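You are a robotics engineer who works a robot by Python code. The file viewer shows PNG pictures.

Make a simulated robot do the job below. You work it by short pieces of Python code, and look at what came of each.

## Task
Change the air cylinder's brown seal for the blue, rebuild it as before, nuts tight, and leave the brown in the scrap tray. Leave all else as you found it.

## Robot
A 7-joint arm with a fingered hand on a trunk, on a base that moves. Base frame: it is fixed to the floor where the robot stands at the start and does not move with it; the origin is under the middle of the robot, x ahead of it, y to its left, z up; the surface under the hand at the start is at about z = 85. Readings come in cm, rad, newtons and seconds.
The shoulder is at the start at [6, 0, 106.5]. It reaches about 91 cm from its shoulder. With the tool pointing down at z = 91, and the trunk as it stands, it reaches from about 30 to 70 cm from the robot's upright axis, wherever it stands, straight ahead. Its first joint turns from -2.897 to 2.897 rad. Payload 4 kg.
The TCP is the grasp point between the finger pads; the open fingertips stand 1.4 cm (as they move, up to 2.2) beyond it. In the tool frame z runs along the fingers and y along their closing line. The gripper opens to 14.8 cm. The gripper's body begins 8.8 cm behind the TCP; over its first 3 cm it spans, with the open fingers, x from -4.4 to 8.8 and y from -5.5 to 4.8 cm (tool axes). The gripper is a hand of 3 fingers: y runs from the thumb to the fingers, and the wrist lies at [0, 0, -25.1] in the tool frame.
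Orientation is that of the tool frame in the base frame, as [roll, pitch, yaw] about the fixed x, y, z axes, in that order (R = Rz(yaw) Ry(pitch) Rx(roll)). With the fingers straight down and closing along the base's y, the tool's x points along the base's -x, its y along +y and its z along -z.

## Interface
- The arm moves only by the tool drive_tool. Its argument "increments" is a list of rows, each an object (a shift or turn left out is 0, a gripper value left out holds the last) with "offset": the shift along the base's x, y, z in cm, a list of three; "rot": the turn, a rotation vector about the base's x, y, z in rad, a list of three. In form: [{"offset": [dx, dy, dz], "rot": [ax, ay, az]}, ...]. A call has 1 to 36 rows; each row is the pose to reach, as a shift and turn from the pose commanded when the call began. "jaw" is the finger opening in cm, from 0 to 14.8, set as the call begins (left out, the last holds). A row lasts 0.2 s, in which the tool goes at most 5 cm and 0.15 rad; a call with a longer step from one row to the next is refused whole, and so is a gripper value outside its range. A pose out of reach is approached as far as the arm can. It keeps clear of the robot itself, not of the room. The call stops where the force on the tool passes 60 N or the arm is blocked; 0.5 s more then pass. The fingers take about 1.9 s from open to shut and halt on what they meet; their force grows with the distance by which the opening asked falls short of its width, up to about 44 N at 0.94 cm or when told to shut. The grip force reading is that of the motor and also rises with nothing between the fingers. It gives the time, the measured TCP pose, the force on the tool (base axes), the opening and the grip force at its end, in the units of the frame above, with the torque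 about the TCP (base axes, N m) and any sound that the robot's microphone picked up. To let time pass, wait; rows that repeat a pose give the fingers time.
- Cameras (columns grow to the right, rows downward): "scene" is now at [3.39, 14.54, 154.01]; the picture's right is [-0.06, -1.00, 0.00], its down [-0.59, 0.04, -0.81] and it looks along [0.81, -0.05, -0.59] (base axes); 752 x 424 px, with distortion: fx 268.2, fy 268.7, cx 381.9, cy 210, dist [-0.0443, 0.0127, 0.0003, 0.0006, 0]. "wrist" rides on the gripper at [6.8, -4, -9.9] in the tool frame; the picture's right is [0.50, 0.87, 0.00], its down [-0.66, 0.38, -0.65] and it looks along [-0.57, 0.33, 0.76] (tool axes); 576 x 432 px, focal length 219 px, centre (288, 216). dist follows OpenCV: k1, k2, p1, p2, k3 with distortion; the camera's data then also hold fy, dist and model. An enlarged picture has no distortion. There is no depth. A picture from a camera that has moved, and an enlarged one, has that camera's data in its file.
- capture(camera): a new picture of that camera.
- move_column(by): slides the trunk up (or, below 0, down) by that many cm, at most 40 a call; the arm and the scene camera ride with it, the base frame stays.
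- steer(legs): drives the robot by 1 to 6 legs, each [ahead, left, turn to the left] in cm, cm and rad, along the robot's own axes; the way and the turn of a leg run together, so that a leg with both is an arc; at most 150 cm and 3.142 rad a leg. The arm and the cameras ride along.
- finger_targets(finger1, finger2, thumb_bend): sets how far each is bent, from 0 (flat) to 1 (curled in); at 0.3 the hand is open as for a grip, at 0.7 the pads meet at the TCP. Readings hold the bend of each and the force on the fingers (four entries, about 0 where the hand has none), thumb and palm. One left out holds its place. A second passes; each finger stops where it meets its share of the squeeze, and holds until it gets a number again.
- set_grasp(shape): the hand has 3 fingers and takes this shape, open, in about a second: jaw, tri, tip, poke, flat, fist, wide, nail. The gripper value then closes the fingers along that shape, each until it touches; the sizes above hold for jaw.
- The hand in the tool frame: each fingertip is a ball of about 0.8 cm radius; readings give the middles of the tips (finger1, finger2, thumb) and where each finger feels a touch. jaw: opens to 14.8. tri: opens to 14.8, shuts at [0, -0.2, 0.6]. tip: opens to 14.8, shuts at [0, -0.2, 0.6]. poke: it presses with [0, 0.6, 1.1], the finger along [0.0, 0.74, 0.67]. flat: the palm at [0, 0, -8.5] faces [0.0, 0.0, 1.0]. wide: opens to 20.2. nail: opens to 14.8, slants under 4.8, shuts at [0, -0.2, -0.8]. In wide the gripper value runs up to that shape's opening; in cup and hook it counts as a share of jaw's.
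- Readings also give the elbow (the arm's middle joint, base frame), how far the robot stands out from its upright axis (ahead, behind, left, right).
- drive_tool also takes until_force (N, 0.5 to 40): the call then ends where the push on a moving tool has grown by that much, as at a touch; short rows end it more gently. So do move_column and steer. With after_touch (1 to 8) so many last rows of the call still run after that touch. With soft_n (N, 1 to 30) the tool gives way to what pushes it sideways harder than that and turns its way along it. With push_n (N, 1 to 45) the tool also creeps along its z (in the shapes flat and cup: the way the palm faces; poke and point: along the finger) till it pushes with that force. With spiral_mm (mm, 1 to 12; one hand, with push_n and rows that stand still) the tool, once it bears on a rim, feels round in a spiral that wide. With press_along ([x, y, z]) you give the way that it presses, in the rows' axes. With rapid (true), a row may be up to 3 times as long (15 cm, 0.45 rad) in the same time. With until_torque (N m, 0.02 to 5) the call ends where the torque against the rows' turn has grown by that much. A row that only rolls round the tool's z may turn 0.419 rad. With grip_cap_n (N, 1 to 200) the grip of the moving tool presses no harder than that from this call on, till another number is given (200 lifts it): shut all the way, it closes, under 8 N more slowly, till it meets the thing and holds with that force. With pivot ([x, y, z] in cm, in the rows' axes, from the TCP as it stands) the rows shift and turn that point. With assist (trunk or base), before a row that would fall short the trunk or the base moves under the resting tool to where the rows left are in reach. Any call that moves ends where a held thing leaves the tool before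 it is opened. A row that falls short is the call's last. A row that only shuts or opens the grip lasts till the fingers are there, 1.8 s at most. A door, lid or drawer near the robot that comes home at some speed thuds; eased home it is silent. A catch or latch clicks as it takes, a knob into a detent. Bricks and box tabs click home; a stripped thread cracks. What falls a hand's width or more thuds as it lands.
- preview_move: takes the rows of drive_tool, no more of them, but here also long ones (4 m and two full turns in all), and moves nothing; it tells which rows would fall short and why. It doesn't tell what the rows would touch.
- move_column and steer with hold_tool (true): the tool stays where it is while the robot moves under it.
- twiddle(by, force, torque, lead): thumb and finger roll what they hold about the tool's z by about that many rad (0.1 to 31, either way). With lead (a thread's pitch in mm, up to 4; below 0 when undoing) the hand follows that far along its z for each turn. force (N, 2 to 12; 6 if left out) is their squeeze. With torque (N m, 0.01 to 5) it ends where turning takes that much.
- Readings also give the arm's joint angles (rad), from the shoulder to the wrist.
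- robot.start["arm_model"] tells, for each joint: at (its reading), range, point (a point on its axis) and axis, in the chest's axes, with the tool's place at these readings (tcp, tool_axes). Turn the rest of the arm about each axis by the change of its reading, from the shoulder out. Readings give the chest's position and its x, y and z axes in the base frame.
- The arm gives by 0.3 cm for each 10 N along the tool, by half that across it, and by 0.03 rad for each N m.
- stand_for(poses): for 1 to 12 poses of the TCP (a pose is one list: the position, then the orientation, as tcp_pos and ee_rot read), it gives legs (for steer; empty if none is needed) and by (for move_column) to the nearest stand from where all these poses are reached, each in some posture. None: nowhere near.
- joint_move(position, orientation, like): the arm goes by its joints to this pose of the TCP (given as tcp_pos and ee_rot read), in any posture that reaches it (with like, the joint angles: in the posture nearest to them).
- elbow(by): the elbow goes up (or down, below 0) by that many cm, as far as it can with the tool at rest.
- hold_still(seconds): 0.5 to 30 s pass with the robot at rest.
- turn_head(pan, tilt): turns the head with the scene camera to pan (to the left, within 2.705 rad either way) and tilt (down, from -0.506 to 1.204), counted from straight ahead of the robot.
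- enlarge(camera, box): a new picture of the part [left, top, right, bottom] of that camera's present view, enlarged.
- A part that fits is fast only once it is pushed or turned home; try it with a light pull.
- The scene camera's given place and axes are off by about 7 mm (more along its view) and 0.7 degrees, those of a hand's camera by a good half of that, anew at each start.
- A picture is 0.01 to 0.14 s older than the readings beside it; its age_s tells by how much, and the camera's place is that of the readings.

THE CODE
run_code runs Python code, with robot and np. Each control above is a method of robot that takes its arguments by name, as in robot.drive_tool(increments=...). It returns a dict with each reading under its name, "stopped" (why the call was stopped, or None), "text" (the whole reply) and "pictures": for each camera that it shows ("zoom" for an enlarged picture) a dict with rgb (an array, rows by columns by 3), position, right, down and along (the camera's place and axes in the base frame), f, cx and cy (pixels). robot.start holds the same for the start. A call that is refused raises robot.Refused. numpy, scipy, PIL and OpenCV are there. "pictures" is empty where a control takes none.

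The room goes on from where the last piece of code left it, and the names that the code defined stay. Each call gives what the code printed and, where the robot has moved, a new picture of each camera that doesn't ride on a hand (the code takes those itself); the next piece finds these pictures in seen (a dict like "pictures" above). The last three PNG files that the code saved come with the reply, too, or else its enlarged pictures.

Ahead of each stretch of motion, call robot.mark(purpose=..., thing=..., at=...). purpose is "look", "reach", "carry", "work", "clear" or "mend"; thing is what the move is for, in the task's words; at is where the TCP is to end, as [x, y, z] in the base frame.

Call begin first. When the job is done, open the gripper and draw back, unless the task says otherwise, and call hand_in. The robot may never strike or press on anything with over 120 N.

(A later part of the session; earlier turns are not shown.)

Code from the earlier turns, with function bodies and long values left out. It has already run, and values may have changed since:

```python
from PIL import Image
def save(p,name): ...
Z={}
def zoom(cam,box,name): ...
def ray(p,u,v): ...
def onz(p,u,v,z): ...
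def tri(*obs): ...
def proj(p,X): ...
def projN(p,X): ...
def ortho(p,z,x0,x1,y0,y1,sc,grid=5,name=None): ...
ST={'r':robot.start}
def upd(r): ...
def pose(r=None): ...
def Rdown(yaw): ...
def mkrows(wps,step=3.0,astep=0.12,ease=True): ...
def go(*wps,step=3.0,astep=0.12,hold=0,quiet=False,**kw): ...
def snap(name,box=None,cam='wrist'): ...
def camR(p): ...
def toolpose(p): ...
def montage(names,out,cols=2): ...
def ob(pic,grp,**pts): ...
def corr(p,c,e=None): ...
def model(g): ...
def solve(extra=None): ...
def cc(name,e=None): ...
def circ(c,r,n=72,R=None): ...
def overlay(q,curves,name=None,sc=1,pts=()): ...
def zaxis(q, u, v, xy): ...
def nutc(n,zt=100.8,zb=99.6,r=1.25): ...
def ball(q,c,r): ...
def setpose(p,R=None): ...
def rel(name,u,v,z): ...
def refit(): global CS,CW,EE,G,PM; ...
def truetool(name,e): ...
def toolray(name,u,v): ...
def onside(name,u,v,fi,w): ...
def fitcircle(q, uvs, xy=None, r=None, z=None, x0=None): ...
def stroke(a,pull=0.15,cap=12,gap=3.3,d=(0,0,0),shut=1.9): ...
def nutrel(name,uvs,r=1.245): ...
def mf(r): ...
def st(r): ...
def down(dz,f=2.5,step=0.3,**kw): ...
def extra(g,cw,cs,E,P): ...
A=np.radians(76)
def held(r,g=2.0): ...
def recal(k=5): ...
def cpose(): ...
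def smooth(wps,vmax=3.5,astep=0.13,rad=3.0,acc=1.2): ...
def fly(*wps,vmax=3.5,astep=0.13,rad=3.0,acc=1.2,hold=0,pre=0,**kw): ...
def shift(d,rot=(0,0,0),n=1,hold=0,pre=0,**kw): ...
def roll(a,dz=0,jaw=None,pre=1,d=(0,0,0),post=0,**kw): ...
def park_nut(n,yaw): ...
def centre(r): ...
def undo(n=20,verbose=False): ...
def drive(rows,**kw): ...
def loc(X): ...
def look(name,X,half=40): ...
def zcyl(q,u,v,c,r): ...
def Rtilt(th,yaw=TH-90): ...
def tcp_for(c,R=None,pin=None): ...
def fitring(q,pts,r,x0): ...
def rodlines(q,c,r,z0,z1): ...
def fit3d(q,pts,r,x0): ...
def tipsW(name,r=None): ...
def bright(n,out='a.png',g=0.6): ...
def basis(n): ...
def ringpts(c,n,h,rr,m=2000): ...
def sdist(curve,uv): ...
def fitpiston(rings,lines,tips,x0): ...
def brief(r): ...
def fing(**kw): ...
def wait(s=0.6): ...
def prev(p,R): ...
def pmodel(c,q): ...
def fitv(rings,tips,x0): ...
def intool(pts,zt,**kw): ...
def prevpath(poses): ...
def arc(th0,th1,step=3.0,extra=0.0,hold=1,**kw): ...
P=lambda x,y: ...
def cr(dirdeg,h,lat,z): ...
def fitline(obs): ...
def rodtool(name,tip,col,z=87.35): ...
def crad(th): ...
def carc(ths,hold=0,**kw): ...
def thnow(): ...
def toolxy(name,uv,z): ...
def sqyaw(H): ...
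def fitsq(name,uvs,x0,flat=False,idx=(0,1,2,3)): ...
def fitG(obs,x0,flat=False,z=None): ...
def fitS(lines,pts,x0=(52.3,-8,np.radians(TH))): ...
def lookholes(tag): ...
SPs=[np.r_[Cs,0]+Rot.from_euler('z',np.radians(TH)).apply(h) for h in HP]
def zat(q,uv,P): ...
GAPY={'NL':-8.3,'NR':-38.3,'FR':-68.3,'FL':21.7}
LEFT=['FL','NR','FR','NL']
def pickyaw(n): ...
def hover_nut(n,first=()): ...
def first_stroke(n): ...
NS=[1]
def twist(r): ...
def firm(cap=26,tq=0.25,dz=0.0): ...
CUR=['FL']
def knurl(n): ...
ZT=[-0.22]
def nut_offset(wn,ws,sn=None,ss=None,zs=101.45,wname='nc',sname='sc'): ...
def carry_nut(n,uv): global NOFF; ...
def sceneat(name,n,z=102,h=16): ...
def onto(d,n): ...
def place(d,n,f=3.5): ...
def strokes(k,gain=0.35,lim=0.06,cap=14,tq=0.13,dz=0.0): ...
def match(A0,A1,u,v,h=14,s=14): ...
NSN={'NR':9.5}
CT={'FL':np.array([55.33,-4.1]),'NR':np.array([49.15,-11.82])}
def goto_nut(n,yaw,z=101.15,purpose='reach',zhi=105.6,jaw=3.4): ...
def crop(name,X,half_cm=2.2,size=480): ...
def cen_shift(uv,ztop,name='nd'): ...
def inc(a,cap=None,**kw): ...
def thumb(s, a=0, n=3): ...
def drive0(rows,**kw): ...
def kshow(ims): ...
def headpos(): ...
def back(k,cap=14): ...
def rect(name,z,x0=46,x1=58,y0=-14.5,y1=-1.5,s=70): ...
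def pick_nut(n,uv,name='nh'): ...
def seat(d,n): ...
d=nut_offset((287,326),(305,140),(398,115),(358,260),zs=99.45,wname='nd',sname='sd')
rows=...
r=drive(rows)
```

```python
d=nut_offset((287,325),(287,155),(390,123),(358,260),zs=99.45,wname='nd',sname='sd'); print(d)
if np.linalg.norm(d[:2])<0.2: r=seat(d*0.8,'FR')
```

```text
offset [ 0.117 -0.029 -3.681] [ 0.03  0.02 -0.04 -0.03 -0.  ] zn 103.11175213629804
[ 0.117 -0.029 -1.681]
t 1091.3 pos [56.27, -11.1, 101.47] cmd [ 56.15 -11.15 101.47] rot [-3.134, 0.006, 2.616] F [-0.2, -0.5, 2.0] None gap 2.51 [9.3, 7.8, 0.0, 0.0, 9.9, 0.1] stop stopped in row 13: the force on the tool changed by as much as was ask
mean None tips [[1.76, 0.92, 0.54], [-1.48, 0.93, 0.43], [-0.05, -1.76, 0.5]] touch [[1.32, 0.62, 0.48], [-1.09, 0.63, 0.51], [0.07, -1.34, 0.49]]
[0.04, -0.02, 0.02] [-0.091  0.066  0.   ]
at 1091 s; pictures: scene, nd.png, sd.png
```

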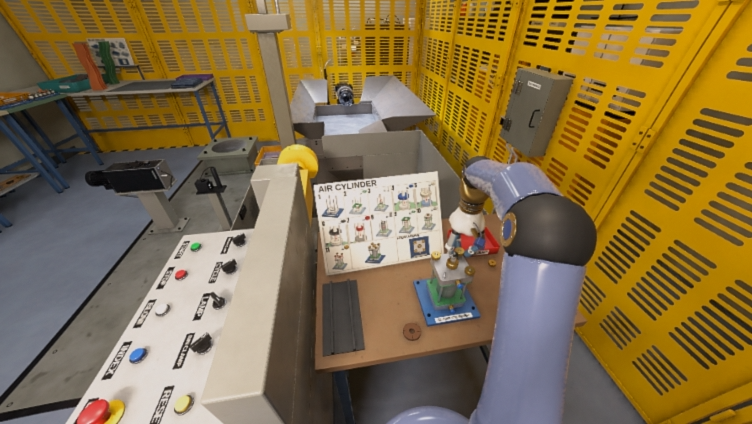

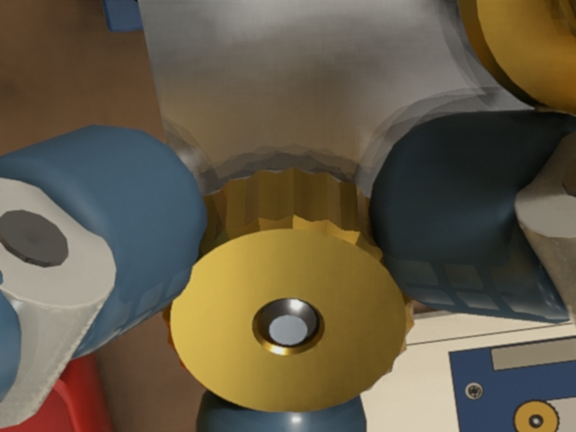

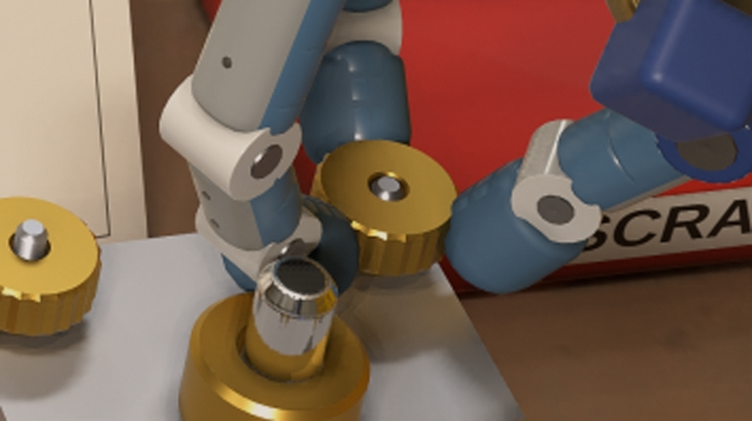

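```python
NS[0]=1; CUR[0]='FR'; LEFT.remove('FR')
r=first_stroke('FR')
r=strokes(1,gain=0.7,lim=0.15,cap=12,dz=-0.06)
r=strokes(8,cap=12,dz=-0.02)
if NS[0]==10: r=strokes(8,cap=12,dz=0.0)
headpos(); snap('nd',[250,150,334,228])
```

```text
first [56.16, -11.26, 101.43] [0.1, 1.5, 3.3] [0.0, -0.03, 0.05] [0.068 0.115 0.   ] None []
2 [56.05, -11.05, 101.31] [-1.4, -0.8, 0.2] 0.04 [0.07 0.03] [-0.7 -1.1  1.3] 10.7 0.0 None None []
3 [56.14, -11.12, 101.17] [-4.1, -0.5, -1.3] 0.05 [0.05 0.14] [-1.   3.  -2.5] 9.8 0.1 None None []
4 [56.15, -11.16, 101.45] [-2.8, 1.7, -0.1] 0.03 [0.  0.2] [-0.7 -2.   1.6] 10.7 0.1 None None []
5 [56.25, -11.07, 101.31] [1.7, -2.7, 1.6] 0.05 [0.01 0.06] [ 1.3  0.1 -0.6] 12.0 0.1 None None []
6 [56.34, -11.24, 101.19] [-1.4, -2.5, -0.4] 0.04 [-0.02  0.13] [ 1.9 -2.5 -0.3] 10.6 0.1 None None []
7 [56.23, -11.09, 101.29] [1.4, -3.6, -0.2] 0.04 [-0.04  0.08] [ 2.8 -0.8 -0.3] 10.1 0.1 None None []
8 [56.27, -11.06, 101.2] [-0.7, -1.8, -0.2] 0.01 [-0.02 -0.02] [ 0.7 -2.  -1.9] 9.7 0.1 None None []
9 [56.24, -10.97, 101.18] [-1.8, -2.4, -0.2] 0.03 [ 0.03 -0.01] [1.2 1.2 0.3] 9.7 0.1 None None []
10 [56.33, -10.98, 101.21] [-0.1, -0.3, -0.1] 0.03 [-0.11 -0.13] [ 0.6 -2.4  1.5] 9.4 0.1 None None []
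11 [56.24, -10.9, 101.23] [2.3, 1.7, 0.2] 0.04 [-0.03 -0.12] [-8.1 -6.3 -1. ] 11.5 0.1 None None []
12 [56.06, -10.99, 101.21] [-1.4, 1.0, 0.1] 0.03 [ 0.05 -0.06] [-3.3 -0.6  0.7] 10.2 0.1 None None []
13 [56.25, -11.05, 101.09] [-3.0, -1.6, 0.8] 0.04 [0.06 0.03] [-2.5  1.1 -1.3] 9.2 0.1 None None []
14 [56.27, -11.12, 101.11] [-1.2, -0.4, -0.2] 0.02 [0.06 0.01] [-2.6  1.2  0.3] 10.5 0.1 None None []
15 [56.34, -11.04, 101.16] [-3.3, 0.2, 0.4] 0.05 [-0. -0.] [-5.4 -1.3 -1.8] 10.0 0.1 None None []
16 [56.3, -11.07, 101.27] [-1.4, -2.4, -0.5] 0.05 [0.03 0.06] [ 1.4  1.2 -0.3] 9.4 0.1 None None []
17 [56.32, -11.01, 101.25] [-0.1, -1.0, 0.7] 0.06 [ 0.03 -0.06] [-1.9 -3.   0.9] 9.0 0.1 None None []
18 [56.17, -10.95, 101.14] [0.3, 1.6, 0.4] 0.01 [ 0.09 -0.01] [-1.5 -0.9 -0.3] 11.4 0.1 None None []
  head rel {'studfoot': ([0.0, 0.0], np.float64(0.99)), 'NLtip': ([0.5, 0.25], np.float64(0.9)), 'NLcorner': ([-3.0, 1.25], np.float64(0.99)), 'port': ([-3.25, -0.75], np.float64(0.91)), 'cap': ([-3.75, 2.25], np.float64(0.98))}
at 1167 s; pictures: scene, s_h6.png, nd.png
```

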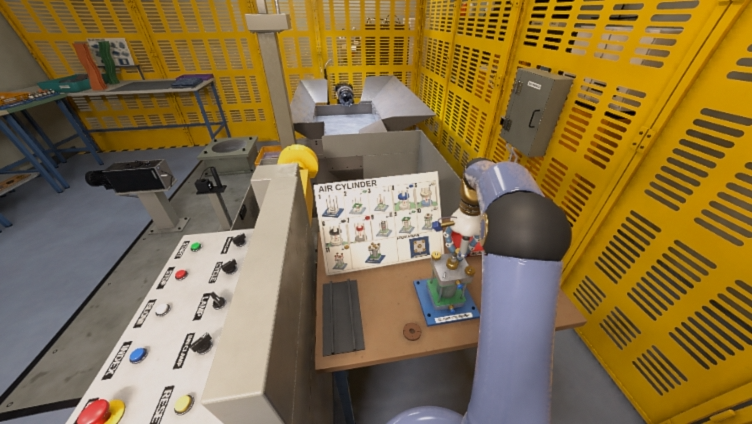

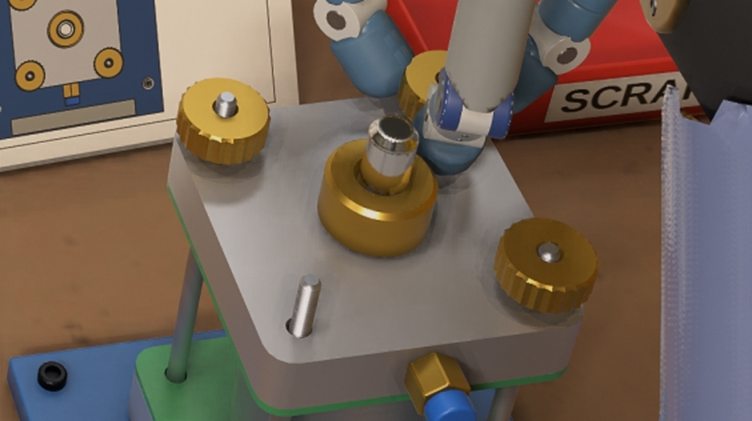

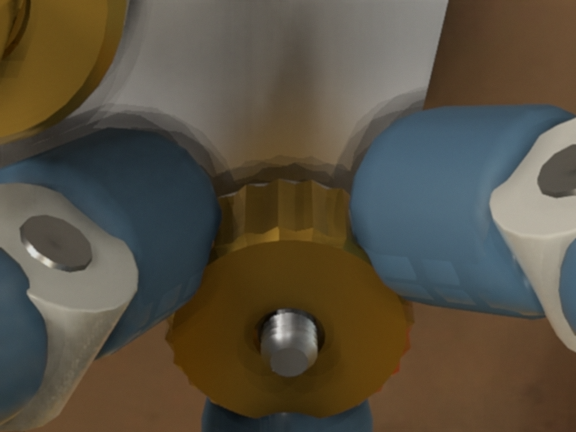

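```python
r=roll(A*0.75,jaw=3.3)
a=snap('pw',[277,195,307,225]); s=snap('s_h7',[436,243,472,270],cam='scene')
M=Image.new('RGB',(1500,1000))
for j,nm in enumerate(['s_cyl','s_h7']):
    for i,k in enumerate([1,2,3]): M.paste(crop(nm,np.r_[SPs[k][:2],100.9],half_cm=1.6,size=500),(500*i,500*j))
M.save('m.png')
```

```text
at 1169 s; pictures: scene, pw.png, s_h7.png, m.png
```

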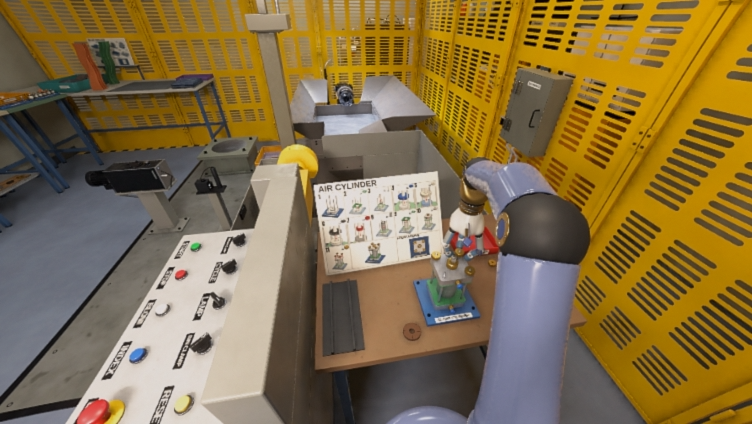

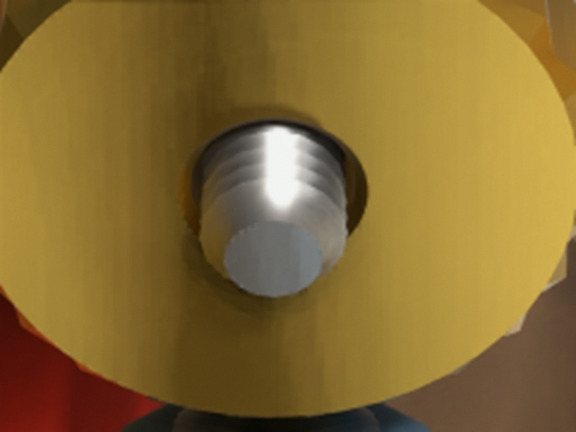

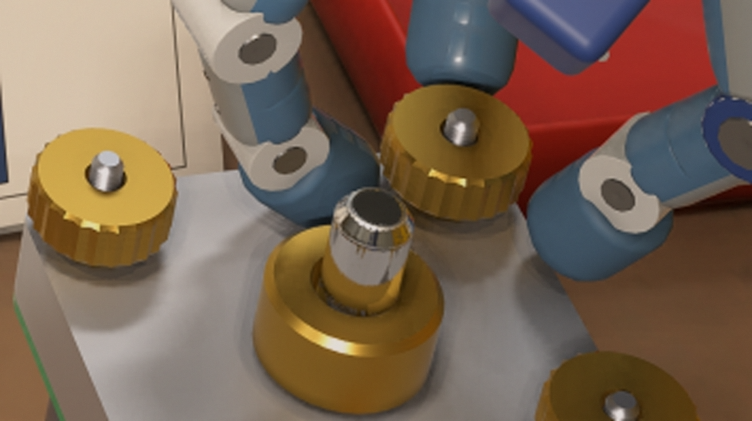

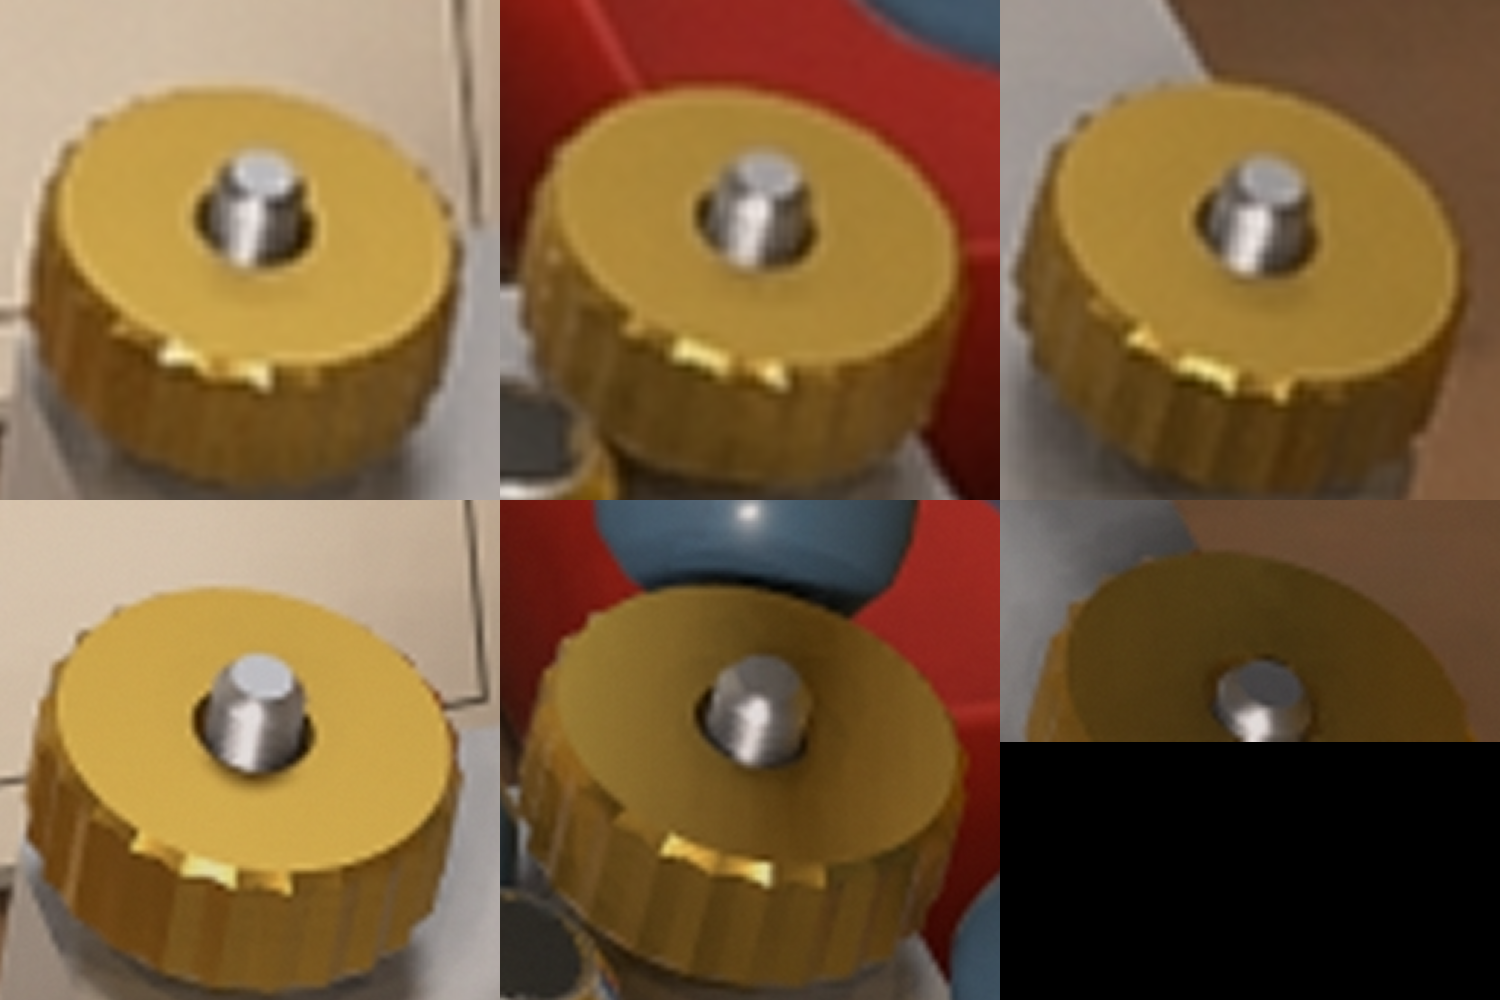

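```python
r=roll(-A*0.75,jaw=0,grip_cap_n=12); print(r['tcp_pos'],r['torque'],twist(r),centre(r)); NSN['FR']=18.75
CT['FR']=np.array([56.24,-11.02]); headpos()
robot.mark(purpose='clear',thing='nut',at=[56.2,-11.0,107])
r=roll(np.radians(30),jaw=3.4)
p0,R0=cpose()
r=hover_nut('NL',first=[([p0[0],p0[1],106.5],R0)])
print(cpose()[0],pose()[0],toolpose(Z['nh'])[0])
```

```text
[56.15, -11.02, 101.07] [0.0, 0.03, 0.06] [0.8 3.6 0.3] [0.063 0.06  0.   ]
  head rel {'studfoot': ([0.0, 0.0], np.float64(0.99)), 'NLtip': ([0.0, 0.25], np.float64(0.89)), 'NLcorner': ([-3.5, 0.75], np.float64(0.99)), 'port': ([-3.75, -1.25], np.float64(0.91)), 'cap': ([-4.25, 2.0], np.float64(0.98))}
yaw 20 clear 9
t 1178.1 pos [63.73, -28.02, 89.39] cmd [ 63.6  -28.08  89.2 ] rot [-3.137, 0.003, -2.785] F [0.8, -0.4, 0.0] None gap 3.67 [0.1, 0.0, 0.0, 0.0, 0.1, 0.1] stop 
mean None tips [[2.27, 1.32, 0.57], [-2.3, 1.44, 0.62], [0.01, -2.7, 0.61]] touch None
[ 63.6  -28.08  89.2 ] [ 63.73 -28.02  89.39] [ 63.684 -28.04   89.297]
at 1178 s; pictures: scene, s_h6.png, nh.png
```

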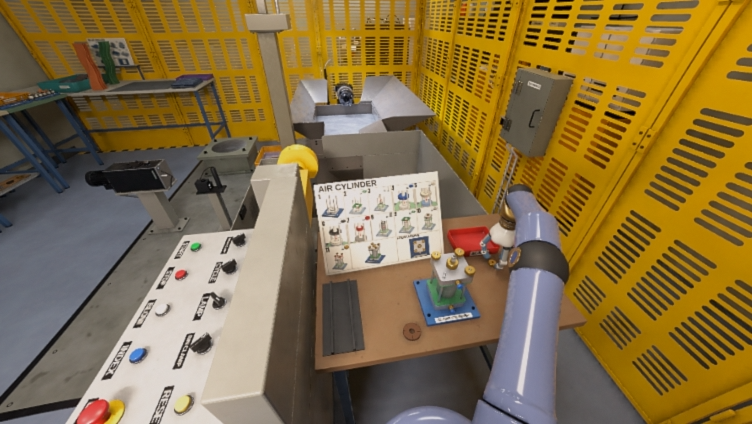

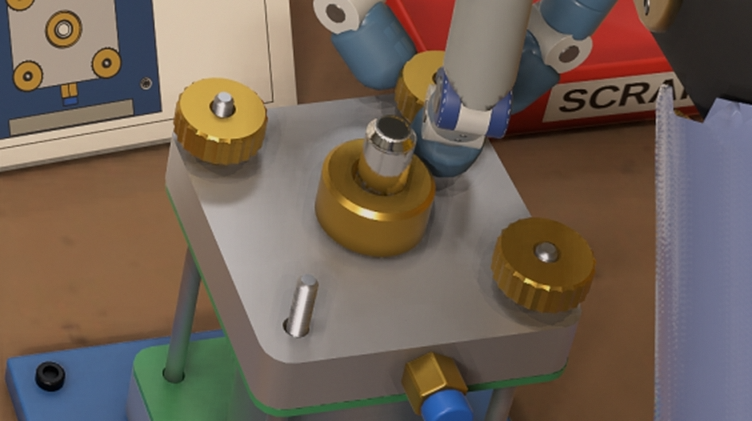

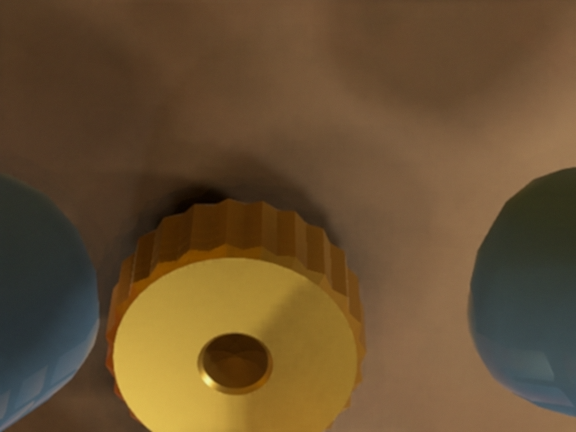

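```python
r=pick_nut('NL',(234.5,363))
```

```text
nut [ 64.366 -27.902  86.524] off [-0.684 -0.086  2.775] z 89.3436461768635
t 1179.4 pos [64.42, -27.94, 86.53] cmd [ 64.33 -27.99  86.58] rot [-3.137, 0.003, -2.785] F [-0.6, -0.5, 0.3] None gap 3.66 [0.0, 0.6, 0.0, 0.0, 0.0, 0.0] stop 
t 1181.3 pos [64.44, -27.93, 86.51] cmd [ 64.33 -27.99  86.58] rot [-3.137, 0.003, -2.785] F [0.7, 0.4, 0.3] [-0.05 -0.02  0.48] gap 2.11 [8.0, 8.0, 0.0, 0.1, 8.0, 0.0] stop 
mean [-0.05 -0.02  0.48] tips [[1.71, 0.97, 0.51], [-1.57, 0.83, 0.56], [-0.04, -1.73, 0.47]] touch [[1.27, 0.68, 0.51], [-1.08, 0.75, 0.56], [0.06, -1.18, 0.59]]
centre [-0.119  0.097  0.   ] [ 64.551 -27.922  86.561]
t 1182.6 pos [64.47, -27.9, 88.98] cmd [ 64.33 -27.99  88.98] rot [-3.134, 0.002, -2.786] F [0.3, -0.4, -0.9] None gap 2.09 [10.0, 10.1, 0.0, 0.1, 10.1, 0.0] stop 
mean None tips [[1.71, 0.97, 0.51], [-1.57, 0.83, 0.56], [-0.04, -1.73, 0.47]] touch [[1.16, 0.73, 0.44], [-1.14, 0.76, 0.61], [0.06, -1.2, 0.54]]
at 1183 s; pictures: scene, na.png, na2.png, nb.png
```

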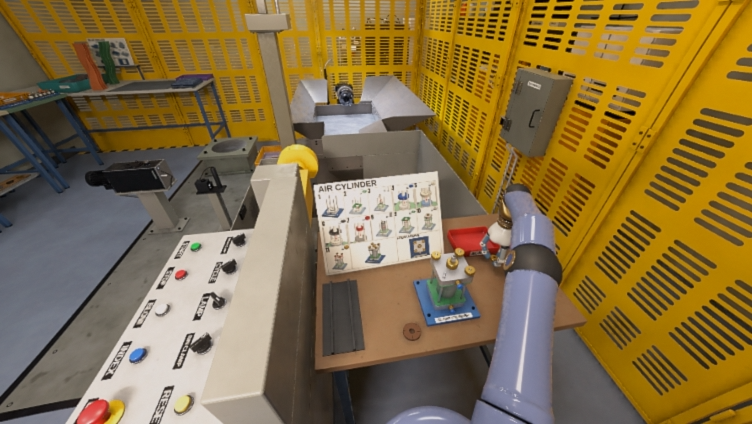

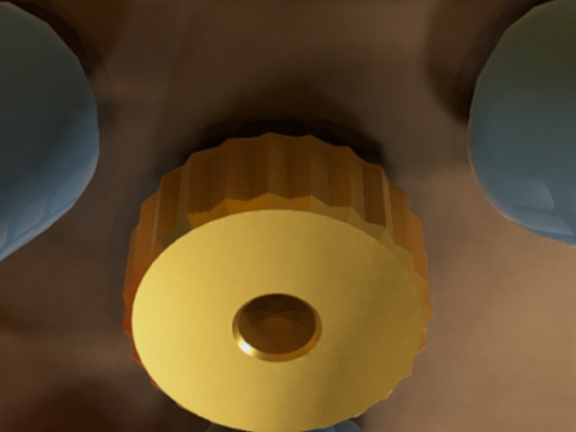

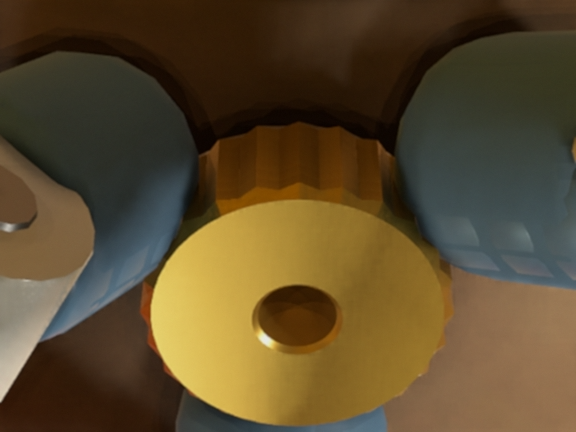

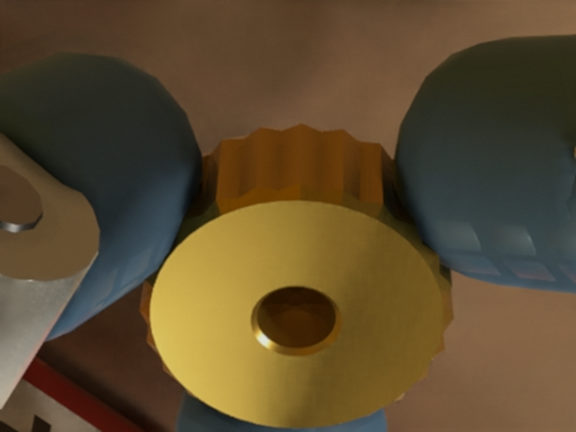

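```python
ZT[0]=-0.05
r=carry_nut('NL',(296,321))
snap('nz',[275,155,315,195])
```

```text
nut in tool [ 0.153  0.114 -0.051]
t 1186.7 pos [48.9, -4.92, 104.35] cmd [ 48.59  -5.08 104.3 ] rot [-3.138, 0.004, -2.614] F [0.1, 0.1, -0.6] [-0.45  0.02 -0.38] gap 2.18 [11.2, 11.5, 0.1, 0.1, 10.8, 0.0] stop 
mean [-0.45  0.02 -0.38] tips [[1.71, 0.97, 0.51], [-1.57, 0.83, 0.56], [0.01, -1.65, 0.54]] touch [[1.16, 0.76, 0.47], [-1.11, 0.73, 0.67], [0.03, -1.09, 0.52]]
at 1187 s; pictures: scene, nc.png, sc.png, nz.png
```

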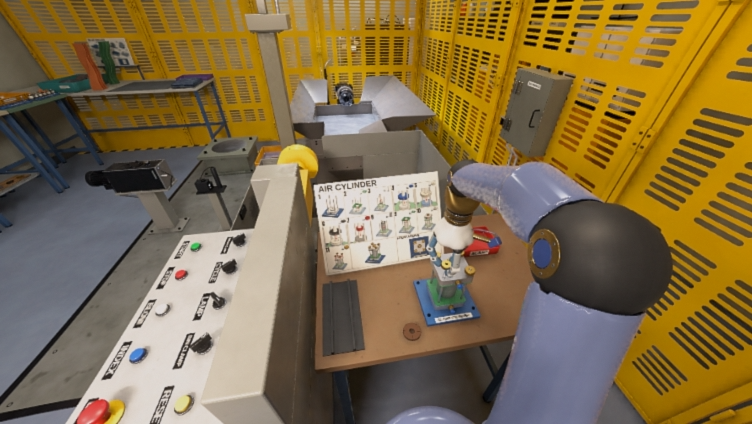

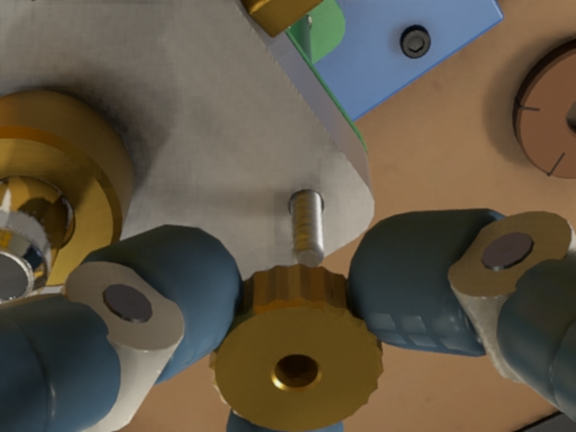

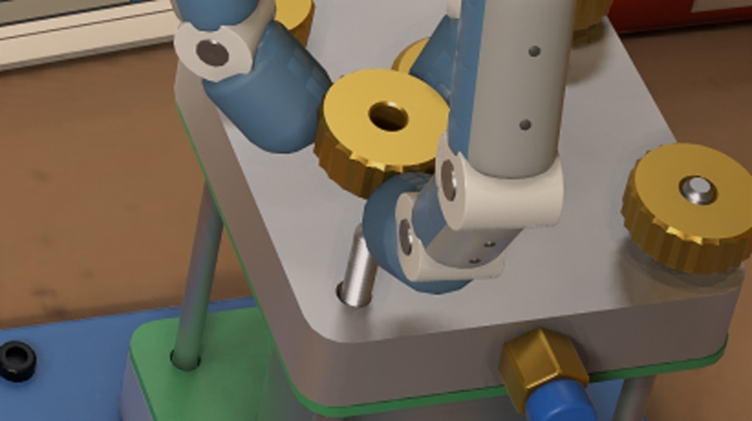

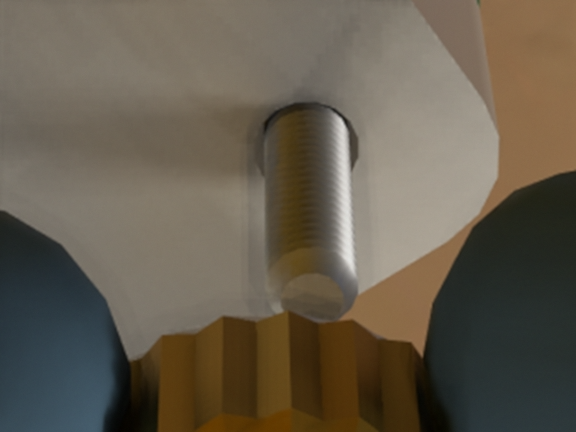

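```python
d1=nut_offset((296,372),(310,257),(388,117),(368,231))
d2=nut_offset((296,372),(307,208),(388,117),(356,296),zs=99.45)
d=(d1+d2)/2; print(d)
r=onto(d,'NL')
```

```text
offset [-0.317 -0.002 -3.009] [-0.01 -0.01  0.01  0.02 -0.02] zn 104.38084089357804
offset [-0.29   0.037 -4.938] [ 0.02  0.01 -0.04 -0.02 -0.  ] zn 104.38084089357804
[-0.303  0.017 -2.974]
t 1187.8 pos [48.5, -5.19, 103.11] cmd [ 48.28  -5.06 103.25] rot [-3.138, 0.004, -2.614] F [-0.1, 0.0, -1.0] [-0.25 -0.17 -0.83] gap 2.11 [11.5, 11.5, 0.1, 0.0, 10.2, 0.0] stop 
mean [-0.25 -0.17 -0.83] tips [[1.71, 0.97, 0.51], [-1.63, 1.0, 0.59], [0.0, -1.57, 0.66]] touch [[1.19, 0.86, 0.49], [-1.14, 0.63, 0.58], [0.11, -1.1, 0.6]]
at 1188 s; pictures: scene, nc.png, sc.png
```

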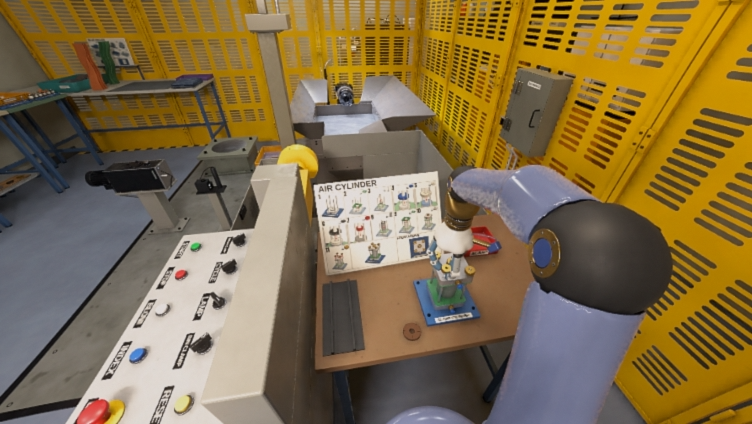

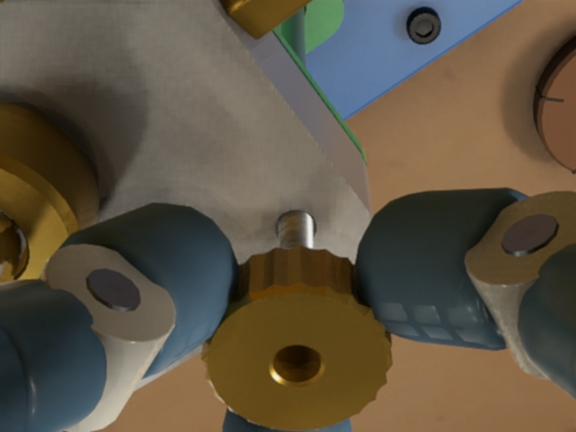

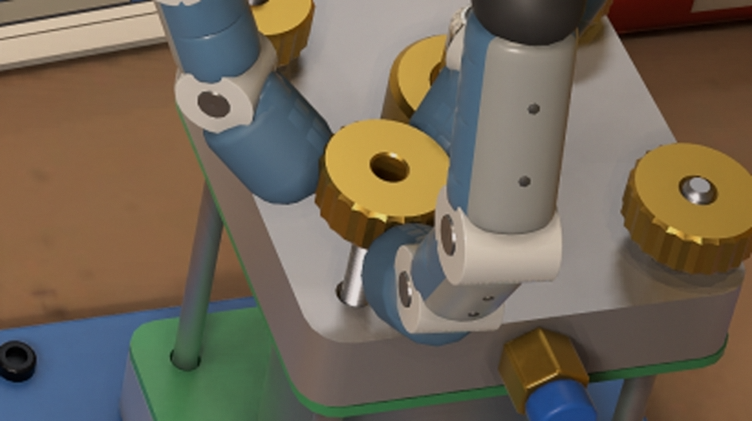

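```python
d=nut_offset((297,365),(296,230),(389,167),(356,296),zs=99.45); print(d)
def seat(d,n):
    rows=[{'offset':[float(d[0]),float(d[1]),0.0]}]+[{'offset':[float(d[0]),float(d[1]),-0.18*k]} for k in range(1,15)]
    r=drive(rows,until_force=4); brief(r); st(r); print(r['torque'],centre(r))
    snap('nd',[250,150,334,228]); sceneat('sd',n,z=101,h=10); return r
if np.linalg.norm(d[:2])<0.4: r=seat(d*0.8,'NL')
```

```text
offset [ 0.04   0.142 -3.835] [ 0.03  0.01 -0.05 -0.02 -0.02] zn 103.20191285346597
[ 0.04   0.142 -1.835]
t 1191.1 pos [48.52, -5.03, 101.38] cmd [ 48.32  -4.95 101.38] rot [-3.138, 0.008, -2.615] F [3.0, -0.7, 0.7] None gap 2.07 [10.4, 12.1, 0.0, 0.0, 11.0, 0.0] stop stopped in row 14: the force on the tool changed by as much as was ask
mean None tips [[1.71, 0.97, 0.51], [-1.64, 0.89, 0.65], [0.0, -1.57, 0.66]] touch [[1.21, 0.83, 0.48], [-1.01, 0.72, 0.58], [0.1, -1.1, 0.59]]
[-0.02, -0.03, -0.02] [-0.196  0.079  0.   ]
at 1191 s; pictures: scene, nd.png, sd.png
```

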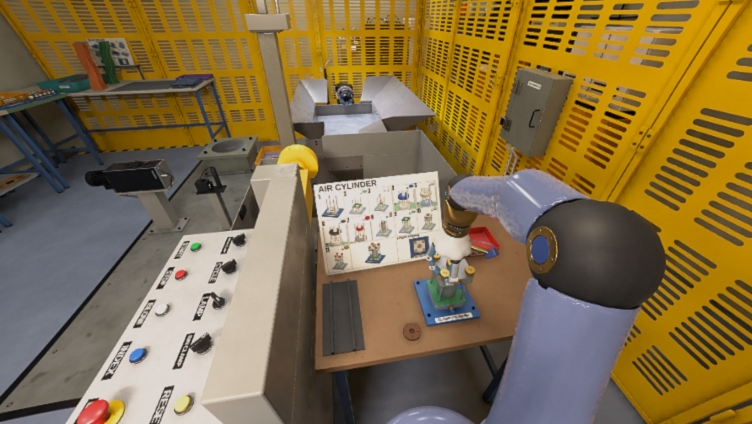

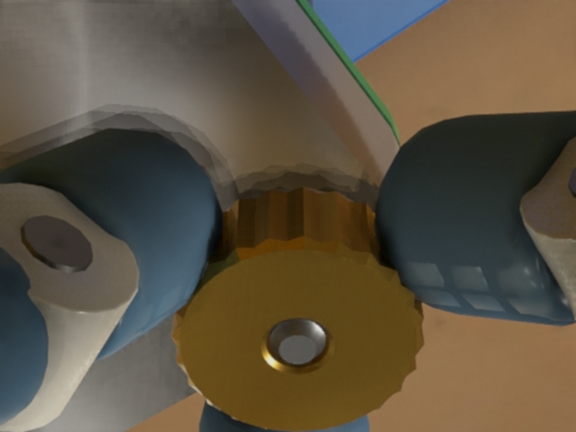

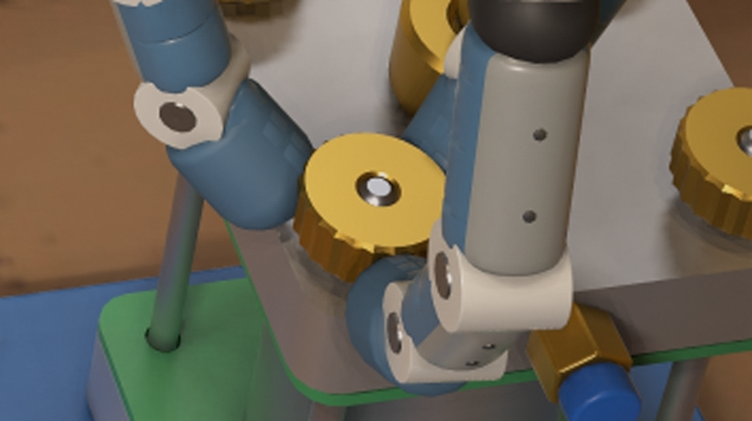

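```python
NS[0]=1; CUR[0]='NL'; LEFT.remove('NL')
r=drive([{'offset':[0.07,0,-0.08]}]); brief(r)
r=first_stroke('NL')
r=strokes(1,gain=0.7,lim=0.15,cap=12,dz=-0.03)
r=strokes(4,cap=12,dz=-0.01)
snap('nd',[250,150,334,228])
```

```text
t 1191.3 pos [48.52, -5.03, 101.38] cmd [ 48.39  -4.95 101.3 ] rot [-3.138, 0.008, -2.615] F [3.3, 0.1, 0.3] None gap 2.07 [10.3, 12.1, 0.1, 0.1, 11.1, 0.0] stop 
first [48.22, -4.97, 101.27] [2.6, -3.8, 3.5] [0.0, -0.04, 0.02] [0.149 0.209 0.   ] None []
2 [48.35, -4.9, 101.21] [0.3, 0.0, 0.0] 0.05 [0.16 0.05] [-1.4 -1.7 -0.3] 9.8 0.1 None None []
3 [48.52, -4.95, 101.11] [0.1, -0.6, 0.5] 0.01 [0.01 0.07] [ 0.  -5.4  1.6] 11.4 0.1 None None []
4 [48.39, -4.81, 101.01] [0.9, -0.7, -0.5] 0.0 [ 0.07 -0.01] [-0.6 -1.   0.9] 10.5 0.1 None None []
5 [48.46, -4.94, 101.09] [0.2, -3.0, 0.1] 0.06 [-0.04  0.01] [-0.4  6.1  0. ] 10.2 0.1 None None []
6 [48.37, -4.84, 101.07] [-0.4, -1.2, -0.9] 0.09 [0.09 0.  ] [-0.1  3.4  2.5] 10.2 0.1 None None []
at 1215 s; pictures: scene, nd.png
```

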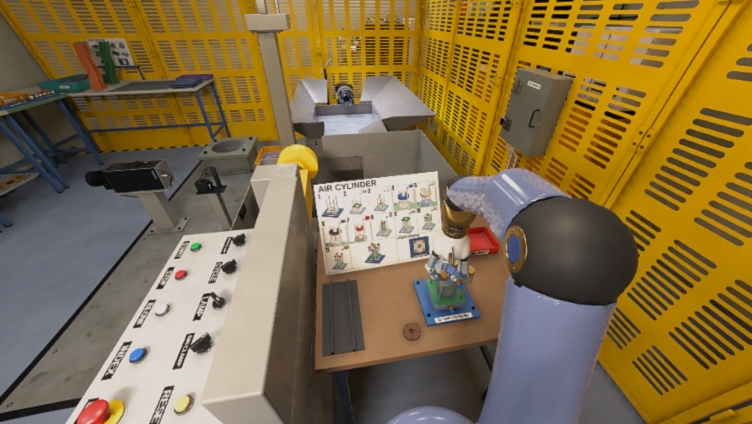

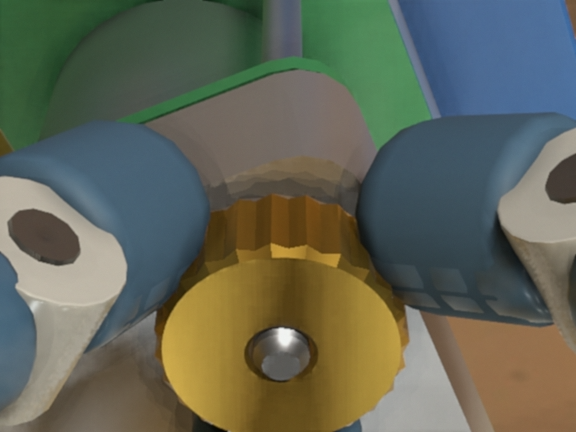

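```python
r=strokes(2,cap=12,dz=0.04)
r=strokes(10,cap=12,dz=0.0)
snap('nd',[250,150,334,228]); headpos()
```

```text
7 [48.49, -4.96, 101.02] [-4.4, -1.0, -0.9] -0.02 [-0.08  0.07] [-3.9  1.1  0.7] 11.0 0.1 None None []
8 [48.37, -4.89, 101.08] [-1.9, -2.7, -0.4] 0.02 [-0.01  0.05] [-4.  -0.9  1.6] 11.3 0.1 None None []
9 [48.41, -4.88, 101.19] [0.3, -0.1, 0.7] 0.05 [-0.06  0.07] [-1.2 -0.5  2.4] 10.5 0.1 None None []
10 [48.51, -4.87, 101.07] [2.7, -1.9, 0.9] 0.03 [0.  0.1] [-0.9 -0.  -1.2] 9.5 0.1 None None []
11 [48.57, -4.96, 101.04] [0.4, -3.0, 1.7] 0.05 [-0.05 -0.02] [-3.2 -1.7 -0.6] 10.0 0.1 None None []
12 [48.45, -4.84, 101.06] [1.3, -3.2, -0.1] 0.08 [ 0.1  -0.02] [2.8 1.4 1.5] 9.8 0.1 None None []
13 [48.32, -4.86, 101.08] [3.2, -0.6, 1.2] 0.05 [-0.05 -0.09] [-1.4 -1.   0. ] 10.0 0.1 None None []
14 [48.44, -4.79, 101.07] [2.0, -0.6, 1.1] 0.04 [-0.02 -0.1 ] [-0.3 -4.9 -2.4] 9.2 0.1 None None []
15 [48.38, -4.94, 101.16] [-0.5, -0.3, 0.0] 0.02 [-0.06  0.08] [-1.5 -2.9  0.7] 9.9 0.1 None None []
16 [48.45, -4.89, 101.14] [0.3, 0.2, -0.2] 0.02 [-0.01 -0.05] [ 0.7 -0.9 -0.6] 10.1 0.1 None None []
17 [48.64, -4.93, 101.16] [-0.2, -0.9, 0.0] 0.04 [-0.13 -0.04] [ 1.4 -0.4  1.5] 10.5 0.1 None None []
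18 [48.34, -4.72, 101.24] [-0.3, 3.1, 0.1] -0.01 [ 0.05 -0.2 ] [-4.4 -6.7  1.8] 8.7 0.1 None None []
  head rel {'studfoot': ([0.0, 0.0], np.float64(0.99)), 'NLtip': ([1.5, 0.25], np.float64(0.66)), 'NLcorner': ([-18.0, -15.75], np.float64(0.03)), 'port': ([-1.75, 0.75], np.float64(0.91)), 'cap': ([-1.5, 1.25], np.float64(0.95))}
at 1267 s; pictures: scene, nd.png, s_h6.png
```

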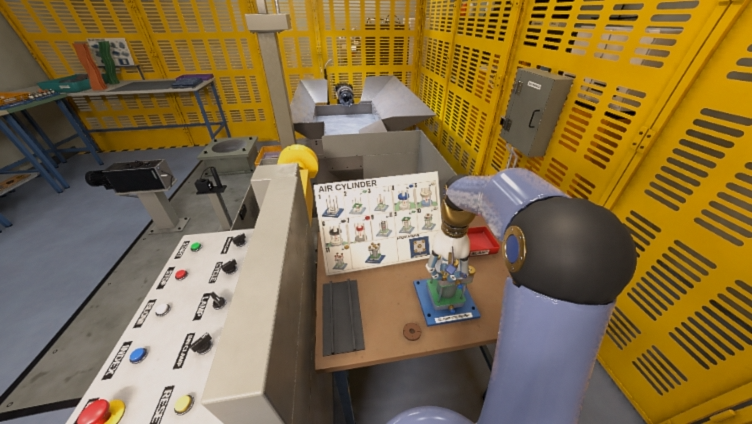

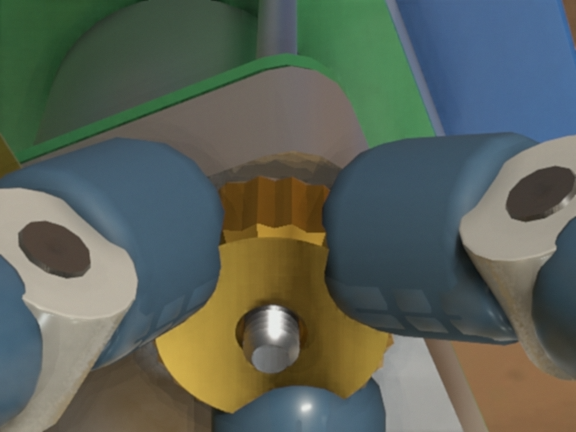

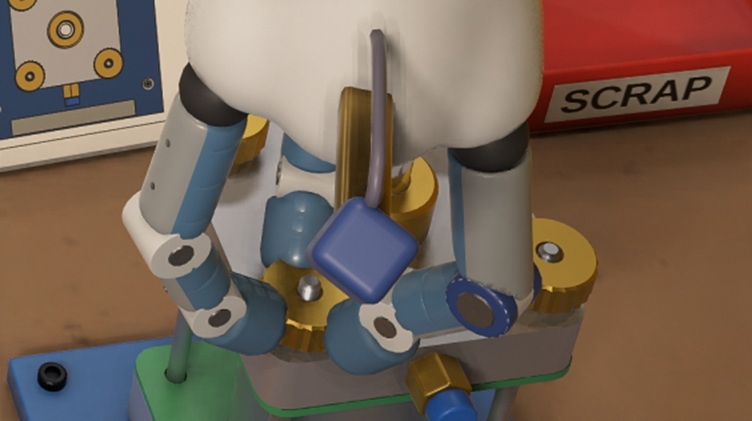

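```python
def tighten(n,cap=15,step=19,tq=0.13,maxs=5,tw=17):
    # clockwise strokes in short steps until torque or finger twist says that the nut has stopped
    for s_ in range(maxs):
        r=ST['r']; yaw=cyaw(); start=GAPY[n]+36
        gripping=r['finger_gap']<2.9
        if gripping:
            c=centre(r); d=c*0.35 if np.linalg.norm(c)>0.07 else np.zeros(3)
            roll(np.radians(start-yaw),jaw=3.3,d=d); yaw=start
        k=int(round((yaw-(GAPY[n]-38))/step)); a=(yaw-(GAPY[n]-38))/k
        for i in range(k):
            r=roll(-np.radians(a),pre=2 if i==0 else 0,**(dict(jaw=0,grip_cap_n=cap) if i==0 else {}))
            t=twist(r); h=[l for l in r['text'].split('\n') if l.startswith('heard')]
            print(s_,i,r['tcp_pos'],r['ft_force'],'T',r['torque'][2],t,r['finger forces'][:2],r['finger forces'][4],np.round(centre(r)[:2],2),r['stopped'],h)
            if r['torque'][2]>tq or np.abs(t[:2]).max()>tw or h or r['stopped']: return r
    return r
def cyaw():
    y=np.degrees(cpose()[1].as_euler('xyz')[2])+180; return (y+180)%360-180
r=strokes(1,cap=12)
if r['torque'][2]<0.1: r=tighten('NL',step=25)
snap('nd',[250,150,334,228]); headpos()
```

```text
19 [48.29, -4.92, 101.11] [-1.3, 0.7, -0.9] 0.04 [0.08 0.  ] [-5.   0.3  2.8] 8.4 0.1 None None []
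0 0 [48.53, -4.93, 101.36] [-0.3, -1.6, -0.5] T 0.06 [-5.5 -0.3 -2. ] [14.3, 12.8] 12.6 [-0.08  0.1 ] None []
0 1 [48.45, -4.91, 101.15] [-1.9, -3.0, 0.1] T 0.05 [-2.1 -0.3 -2. ] [14.5, 13.2] 13.2 [-0.04  0.06] None []
0 2 [48.42, -4.88, 101.15] [-2.8, -1.9, -0.6] T 0.02 [-2.1 -0.3 -2. ] [14.1, 12.7] 13.0 [0.  0.1] None []
1 0 [48.57, -4.77, 101.13] [0.3, -0.5, -0.5] T 0.01 [-4.7 -0.4  1.2] [9.7, 8.0] 9.5 [-0.06 -0.03] None []
1 1 [48.56, -4.81, 101.09] [-0.6, -0.8, 1.1] T 0.05 [-0.8 -1.1  1.2] [10.8, 10.1] 10.2 [-0.01 -0.04] None []
1 2 [48.47, -4.83, 101.09] [1.9, -1.6, 0.3] T 0.04 [-0.8 -1.1 -0.3] [11.7, 11.6] 10.3 [-0.04  0.09] None []
2 0 [48.48, -4.9, 101.1] [2.0, -0.3, -0.4] T 0.11 [-1.5 -4.6  0.6] [10.6, 9.2] 11.3 [-0.09 -0.02] None []
2 1 [48.59, -4.9, 101.05] [1.5, -1.5, 0.6] T 0.13 [ 1.8 -5.8  1. ] [12.8, 10.9] 15.2 [-0.18 -0.02] None []
2 2 [48.56, -4.95, 101.08] [1.7, -3.9, -0.3] T 0.2 [ 1.8 -5.8 -1.6] [13.0, 11.2] 17.3 [-0.26  0.13] None []
  head rel {'studfoot': ([0.0, 0.0], np.float64(0.99)), 'NLtip': ([1.0, 0.5], np.float64(0.69)), 'NLcorner': ([9.25, -14.5], np.float64(0.08)), 'port': ([-1.0, 3.0], np.float64(0.8)), 'cap': ([-2.0, 3.5], np.float64(0.95))}
at 1289 s; pictures: scene, nd.png, s_h6.png
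```

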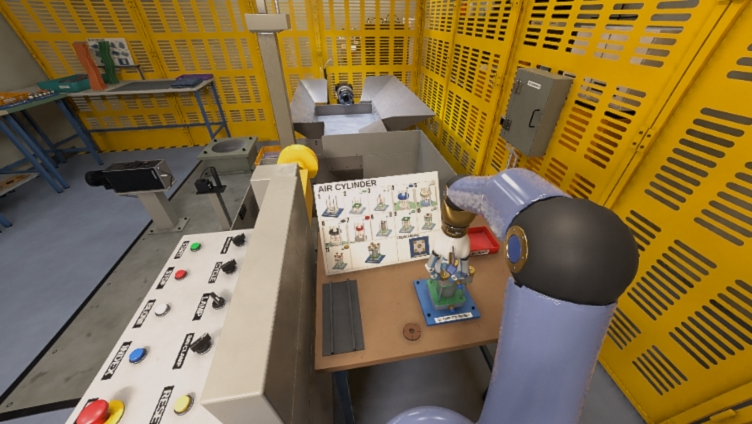

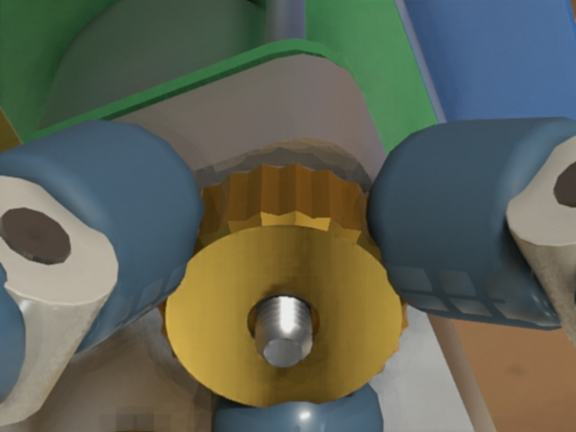

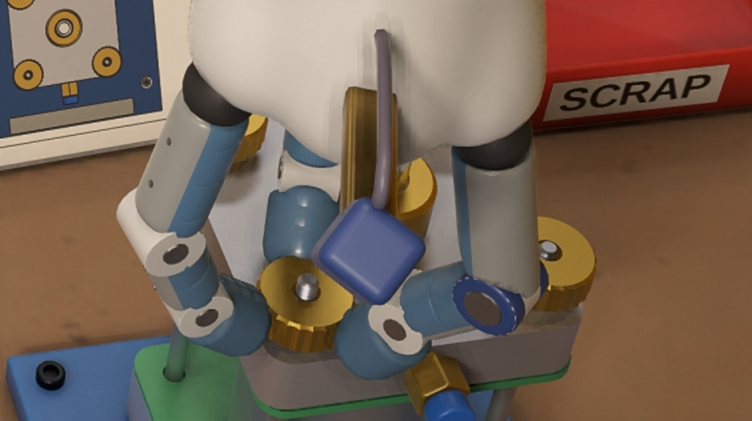

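```python
CT['NL']=np.array([48.43,-4.88])
robot.mark(purpose='clear',thing='nut',at=[48.4,-4.9,105.6])
r=roll(np.radians(15),jaw=3.4)
r=goto_nut('FR',GAPY['FR']+36,z=101.15); CUR[0]='FR'
a=snap('nd',[250,150,334,228]); headpos()
```

```text
t 1294.8 pos [56.26, -11.15, 101.08] cmd [ 56.24 -11.02 101.15] rot [-3.135, 0.004, 2.585] F [-1.1, 0.7, 2.0] None gap 3.36 [0.1, 0.1, 0.1, 0.0, 0.1, 0.1] stop 
[0.1, 0.1, 0.1, 0.0, 0.1, 0.1] None
  head rel {'studfoot': ([0.0, 0.0], np.float64(0.99)), 'NLtip': ([4.25, -12.25], np.float64(0.6)), 'NLcorner': ([-12.25, 13.75], np.float64(0.1)), 'port': ([-2.25, -0.25], np.float64(0.92)), 'cap': ([-2.5, 3.25], np.float64(0.98))}
at 1295 s; pictures: scene, nd.png, s_h6.png
```

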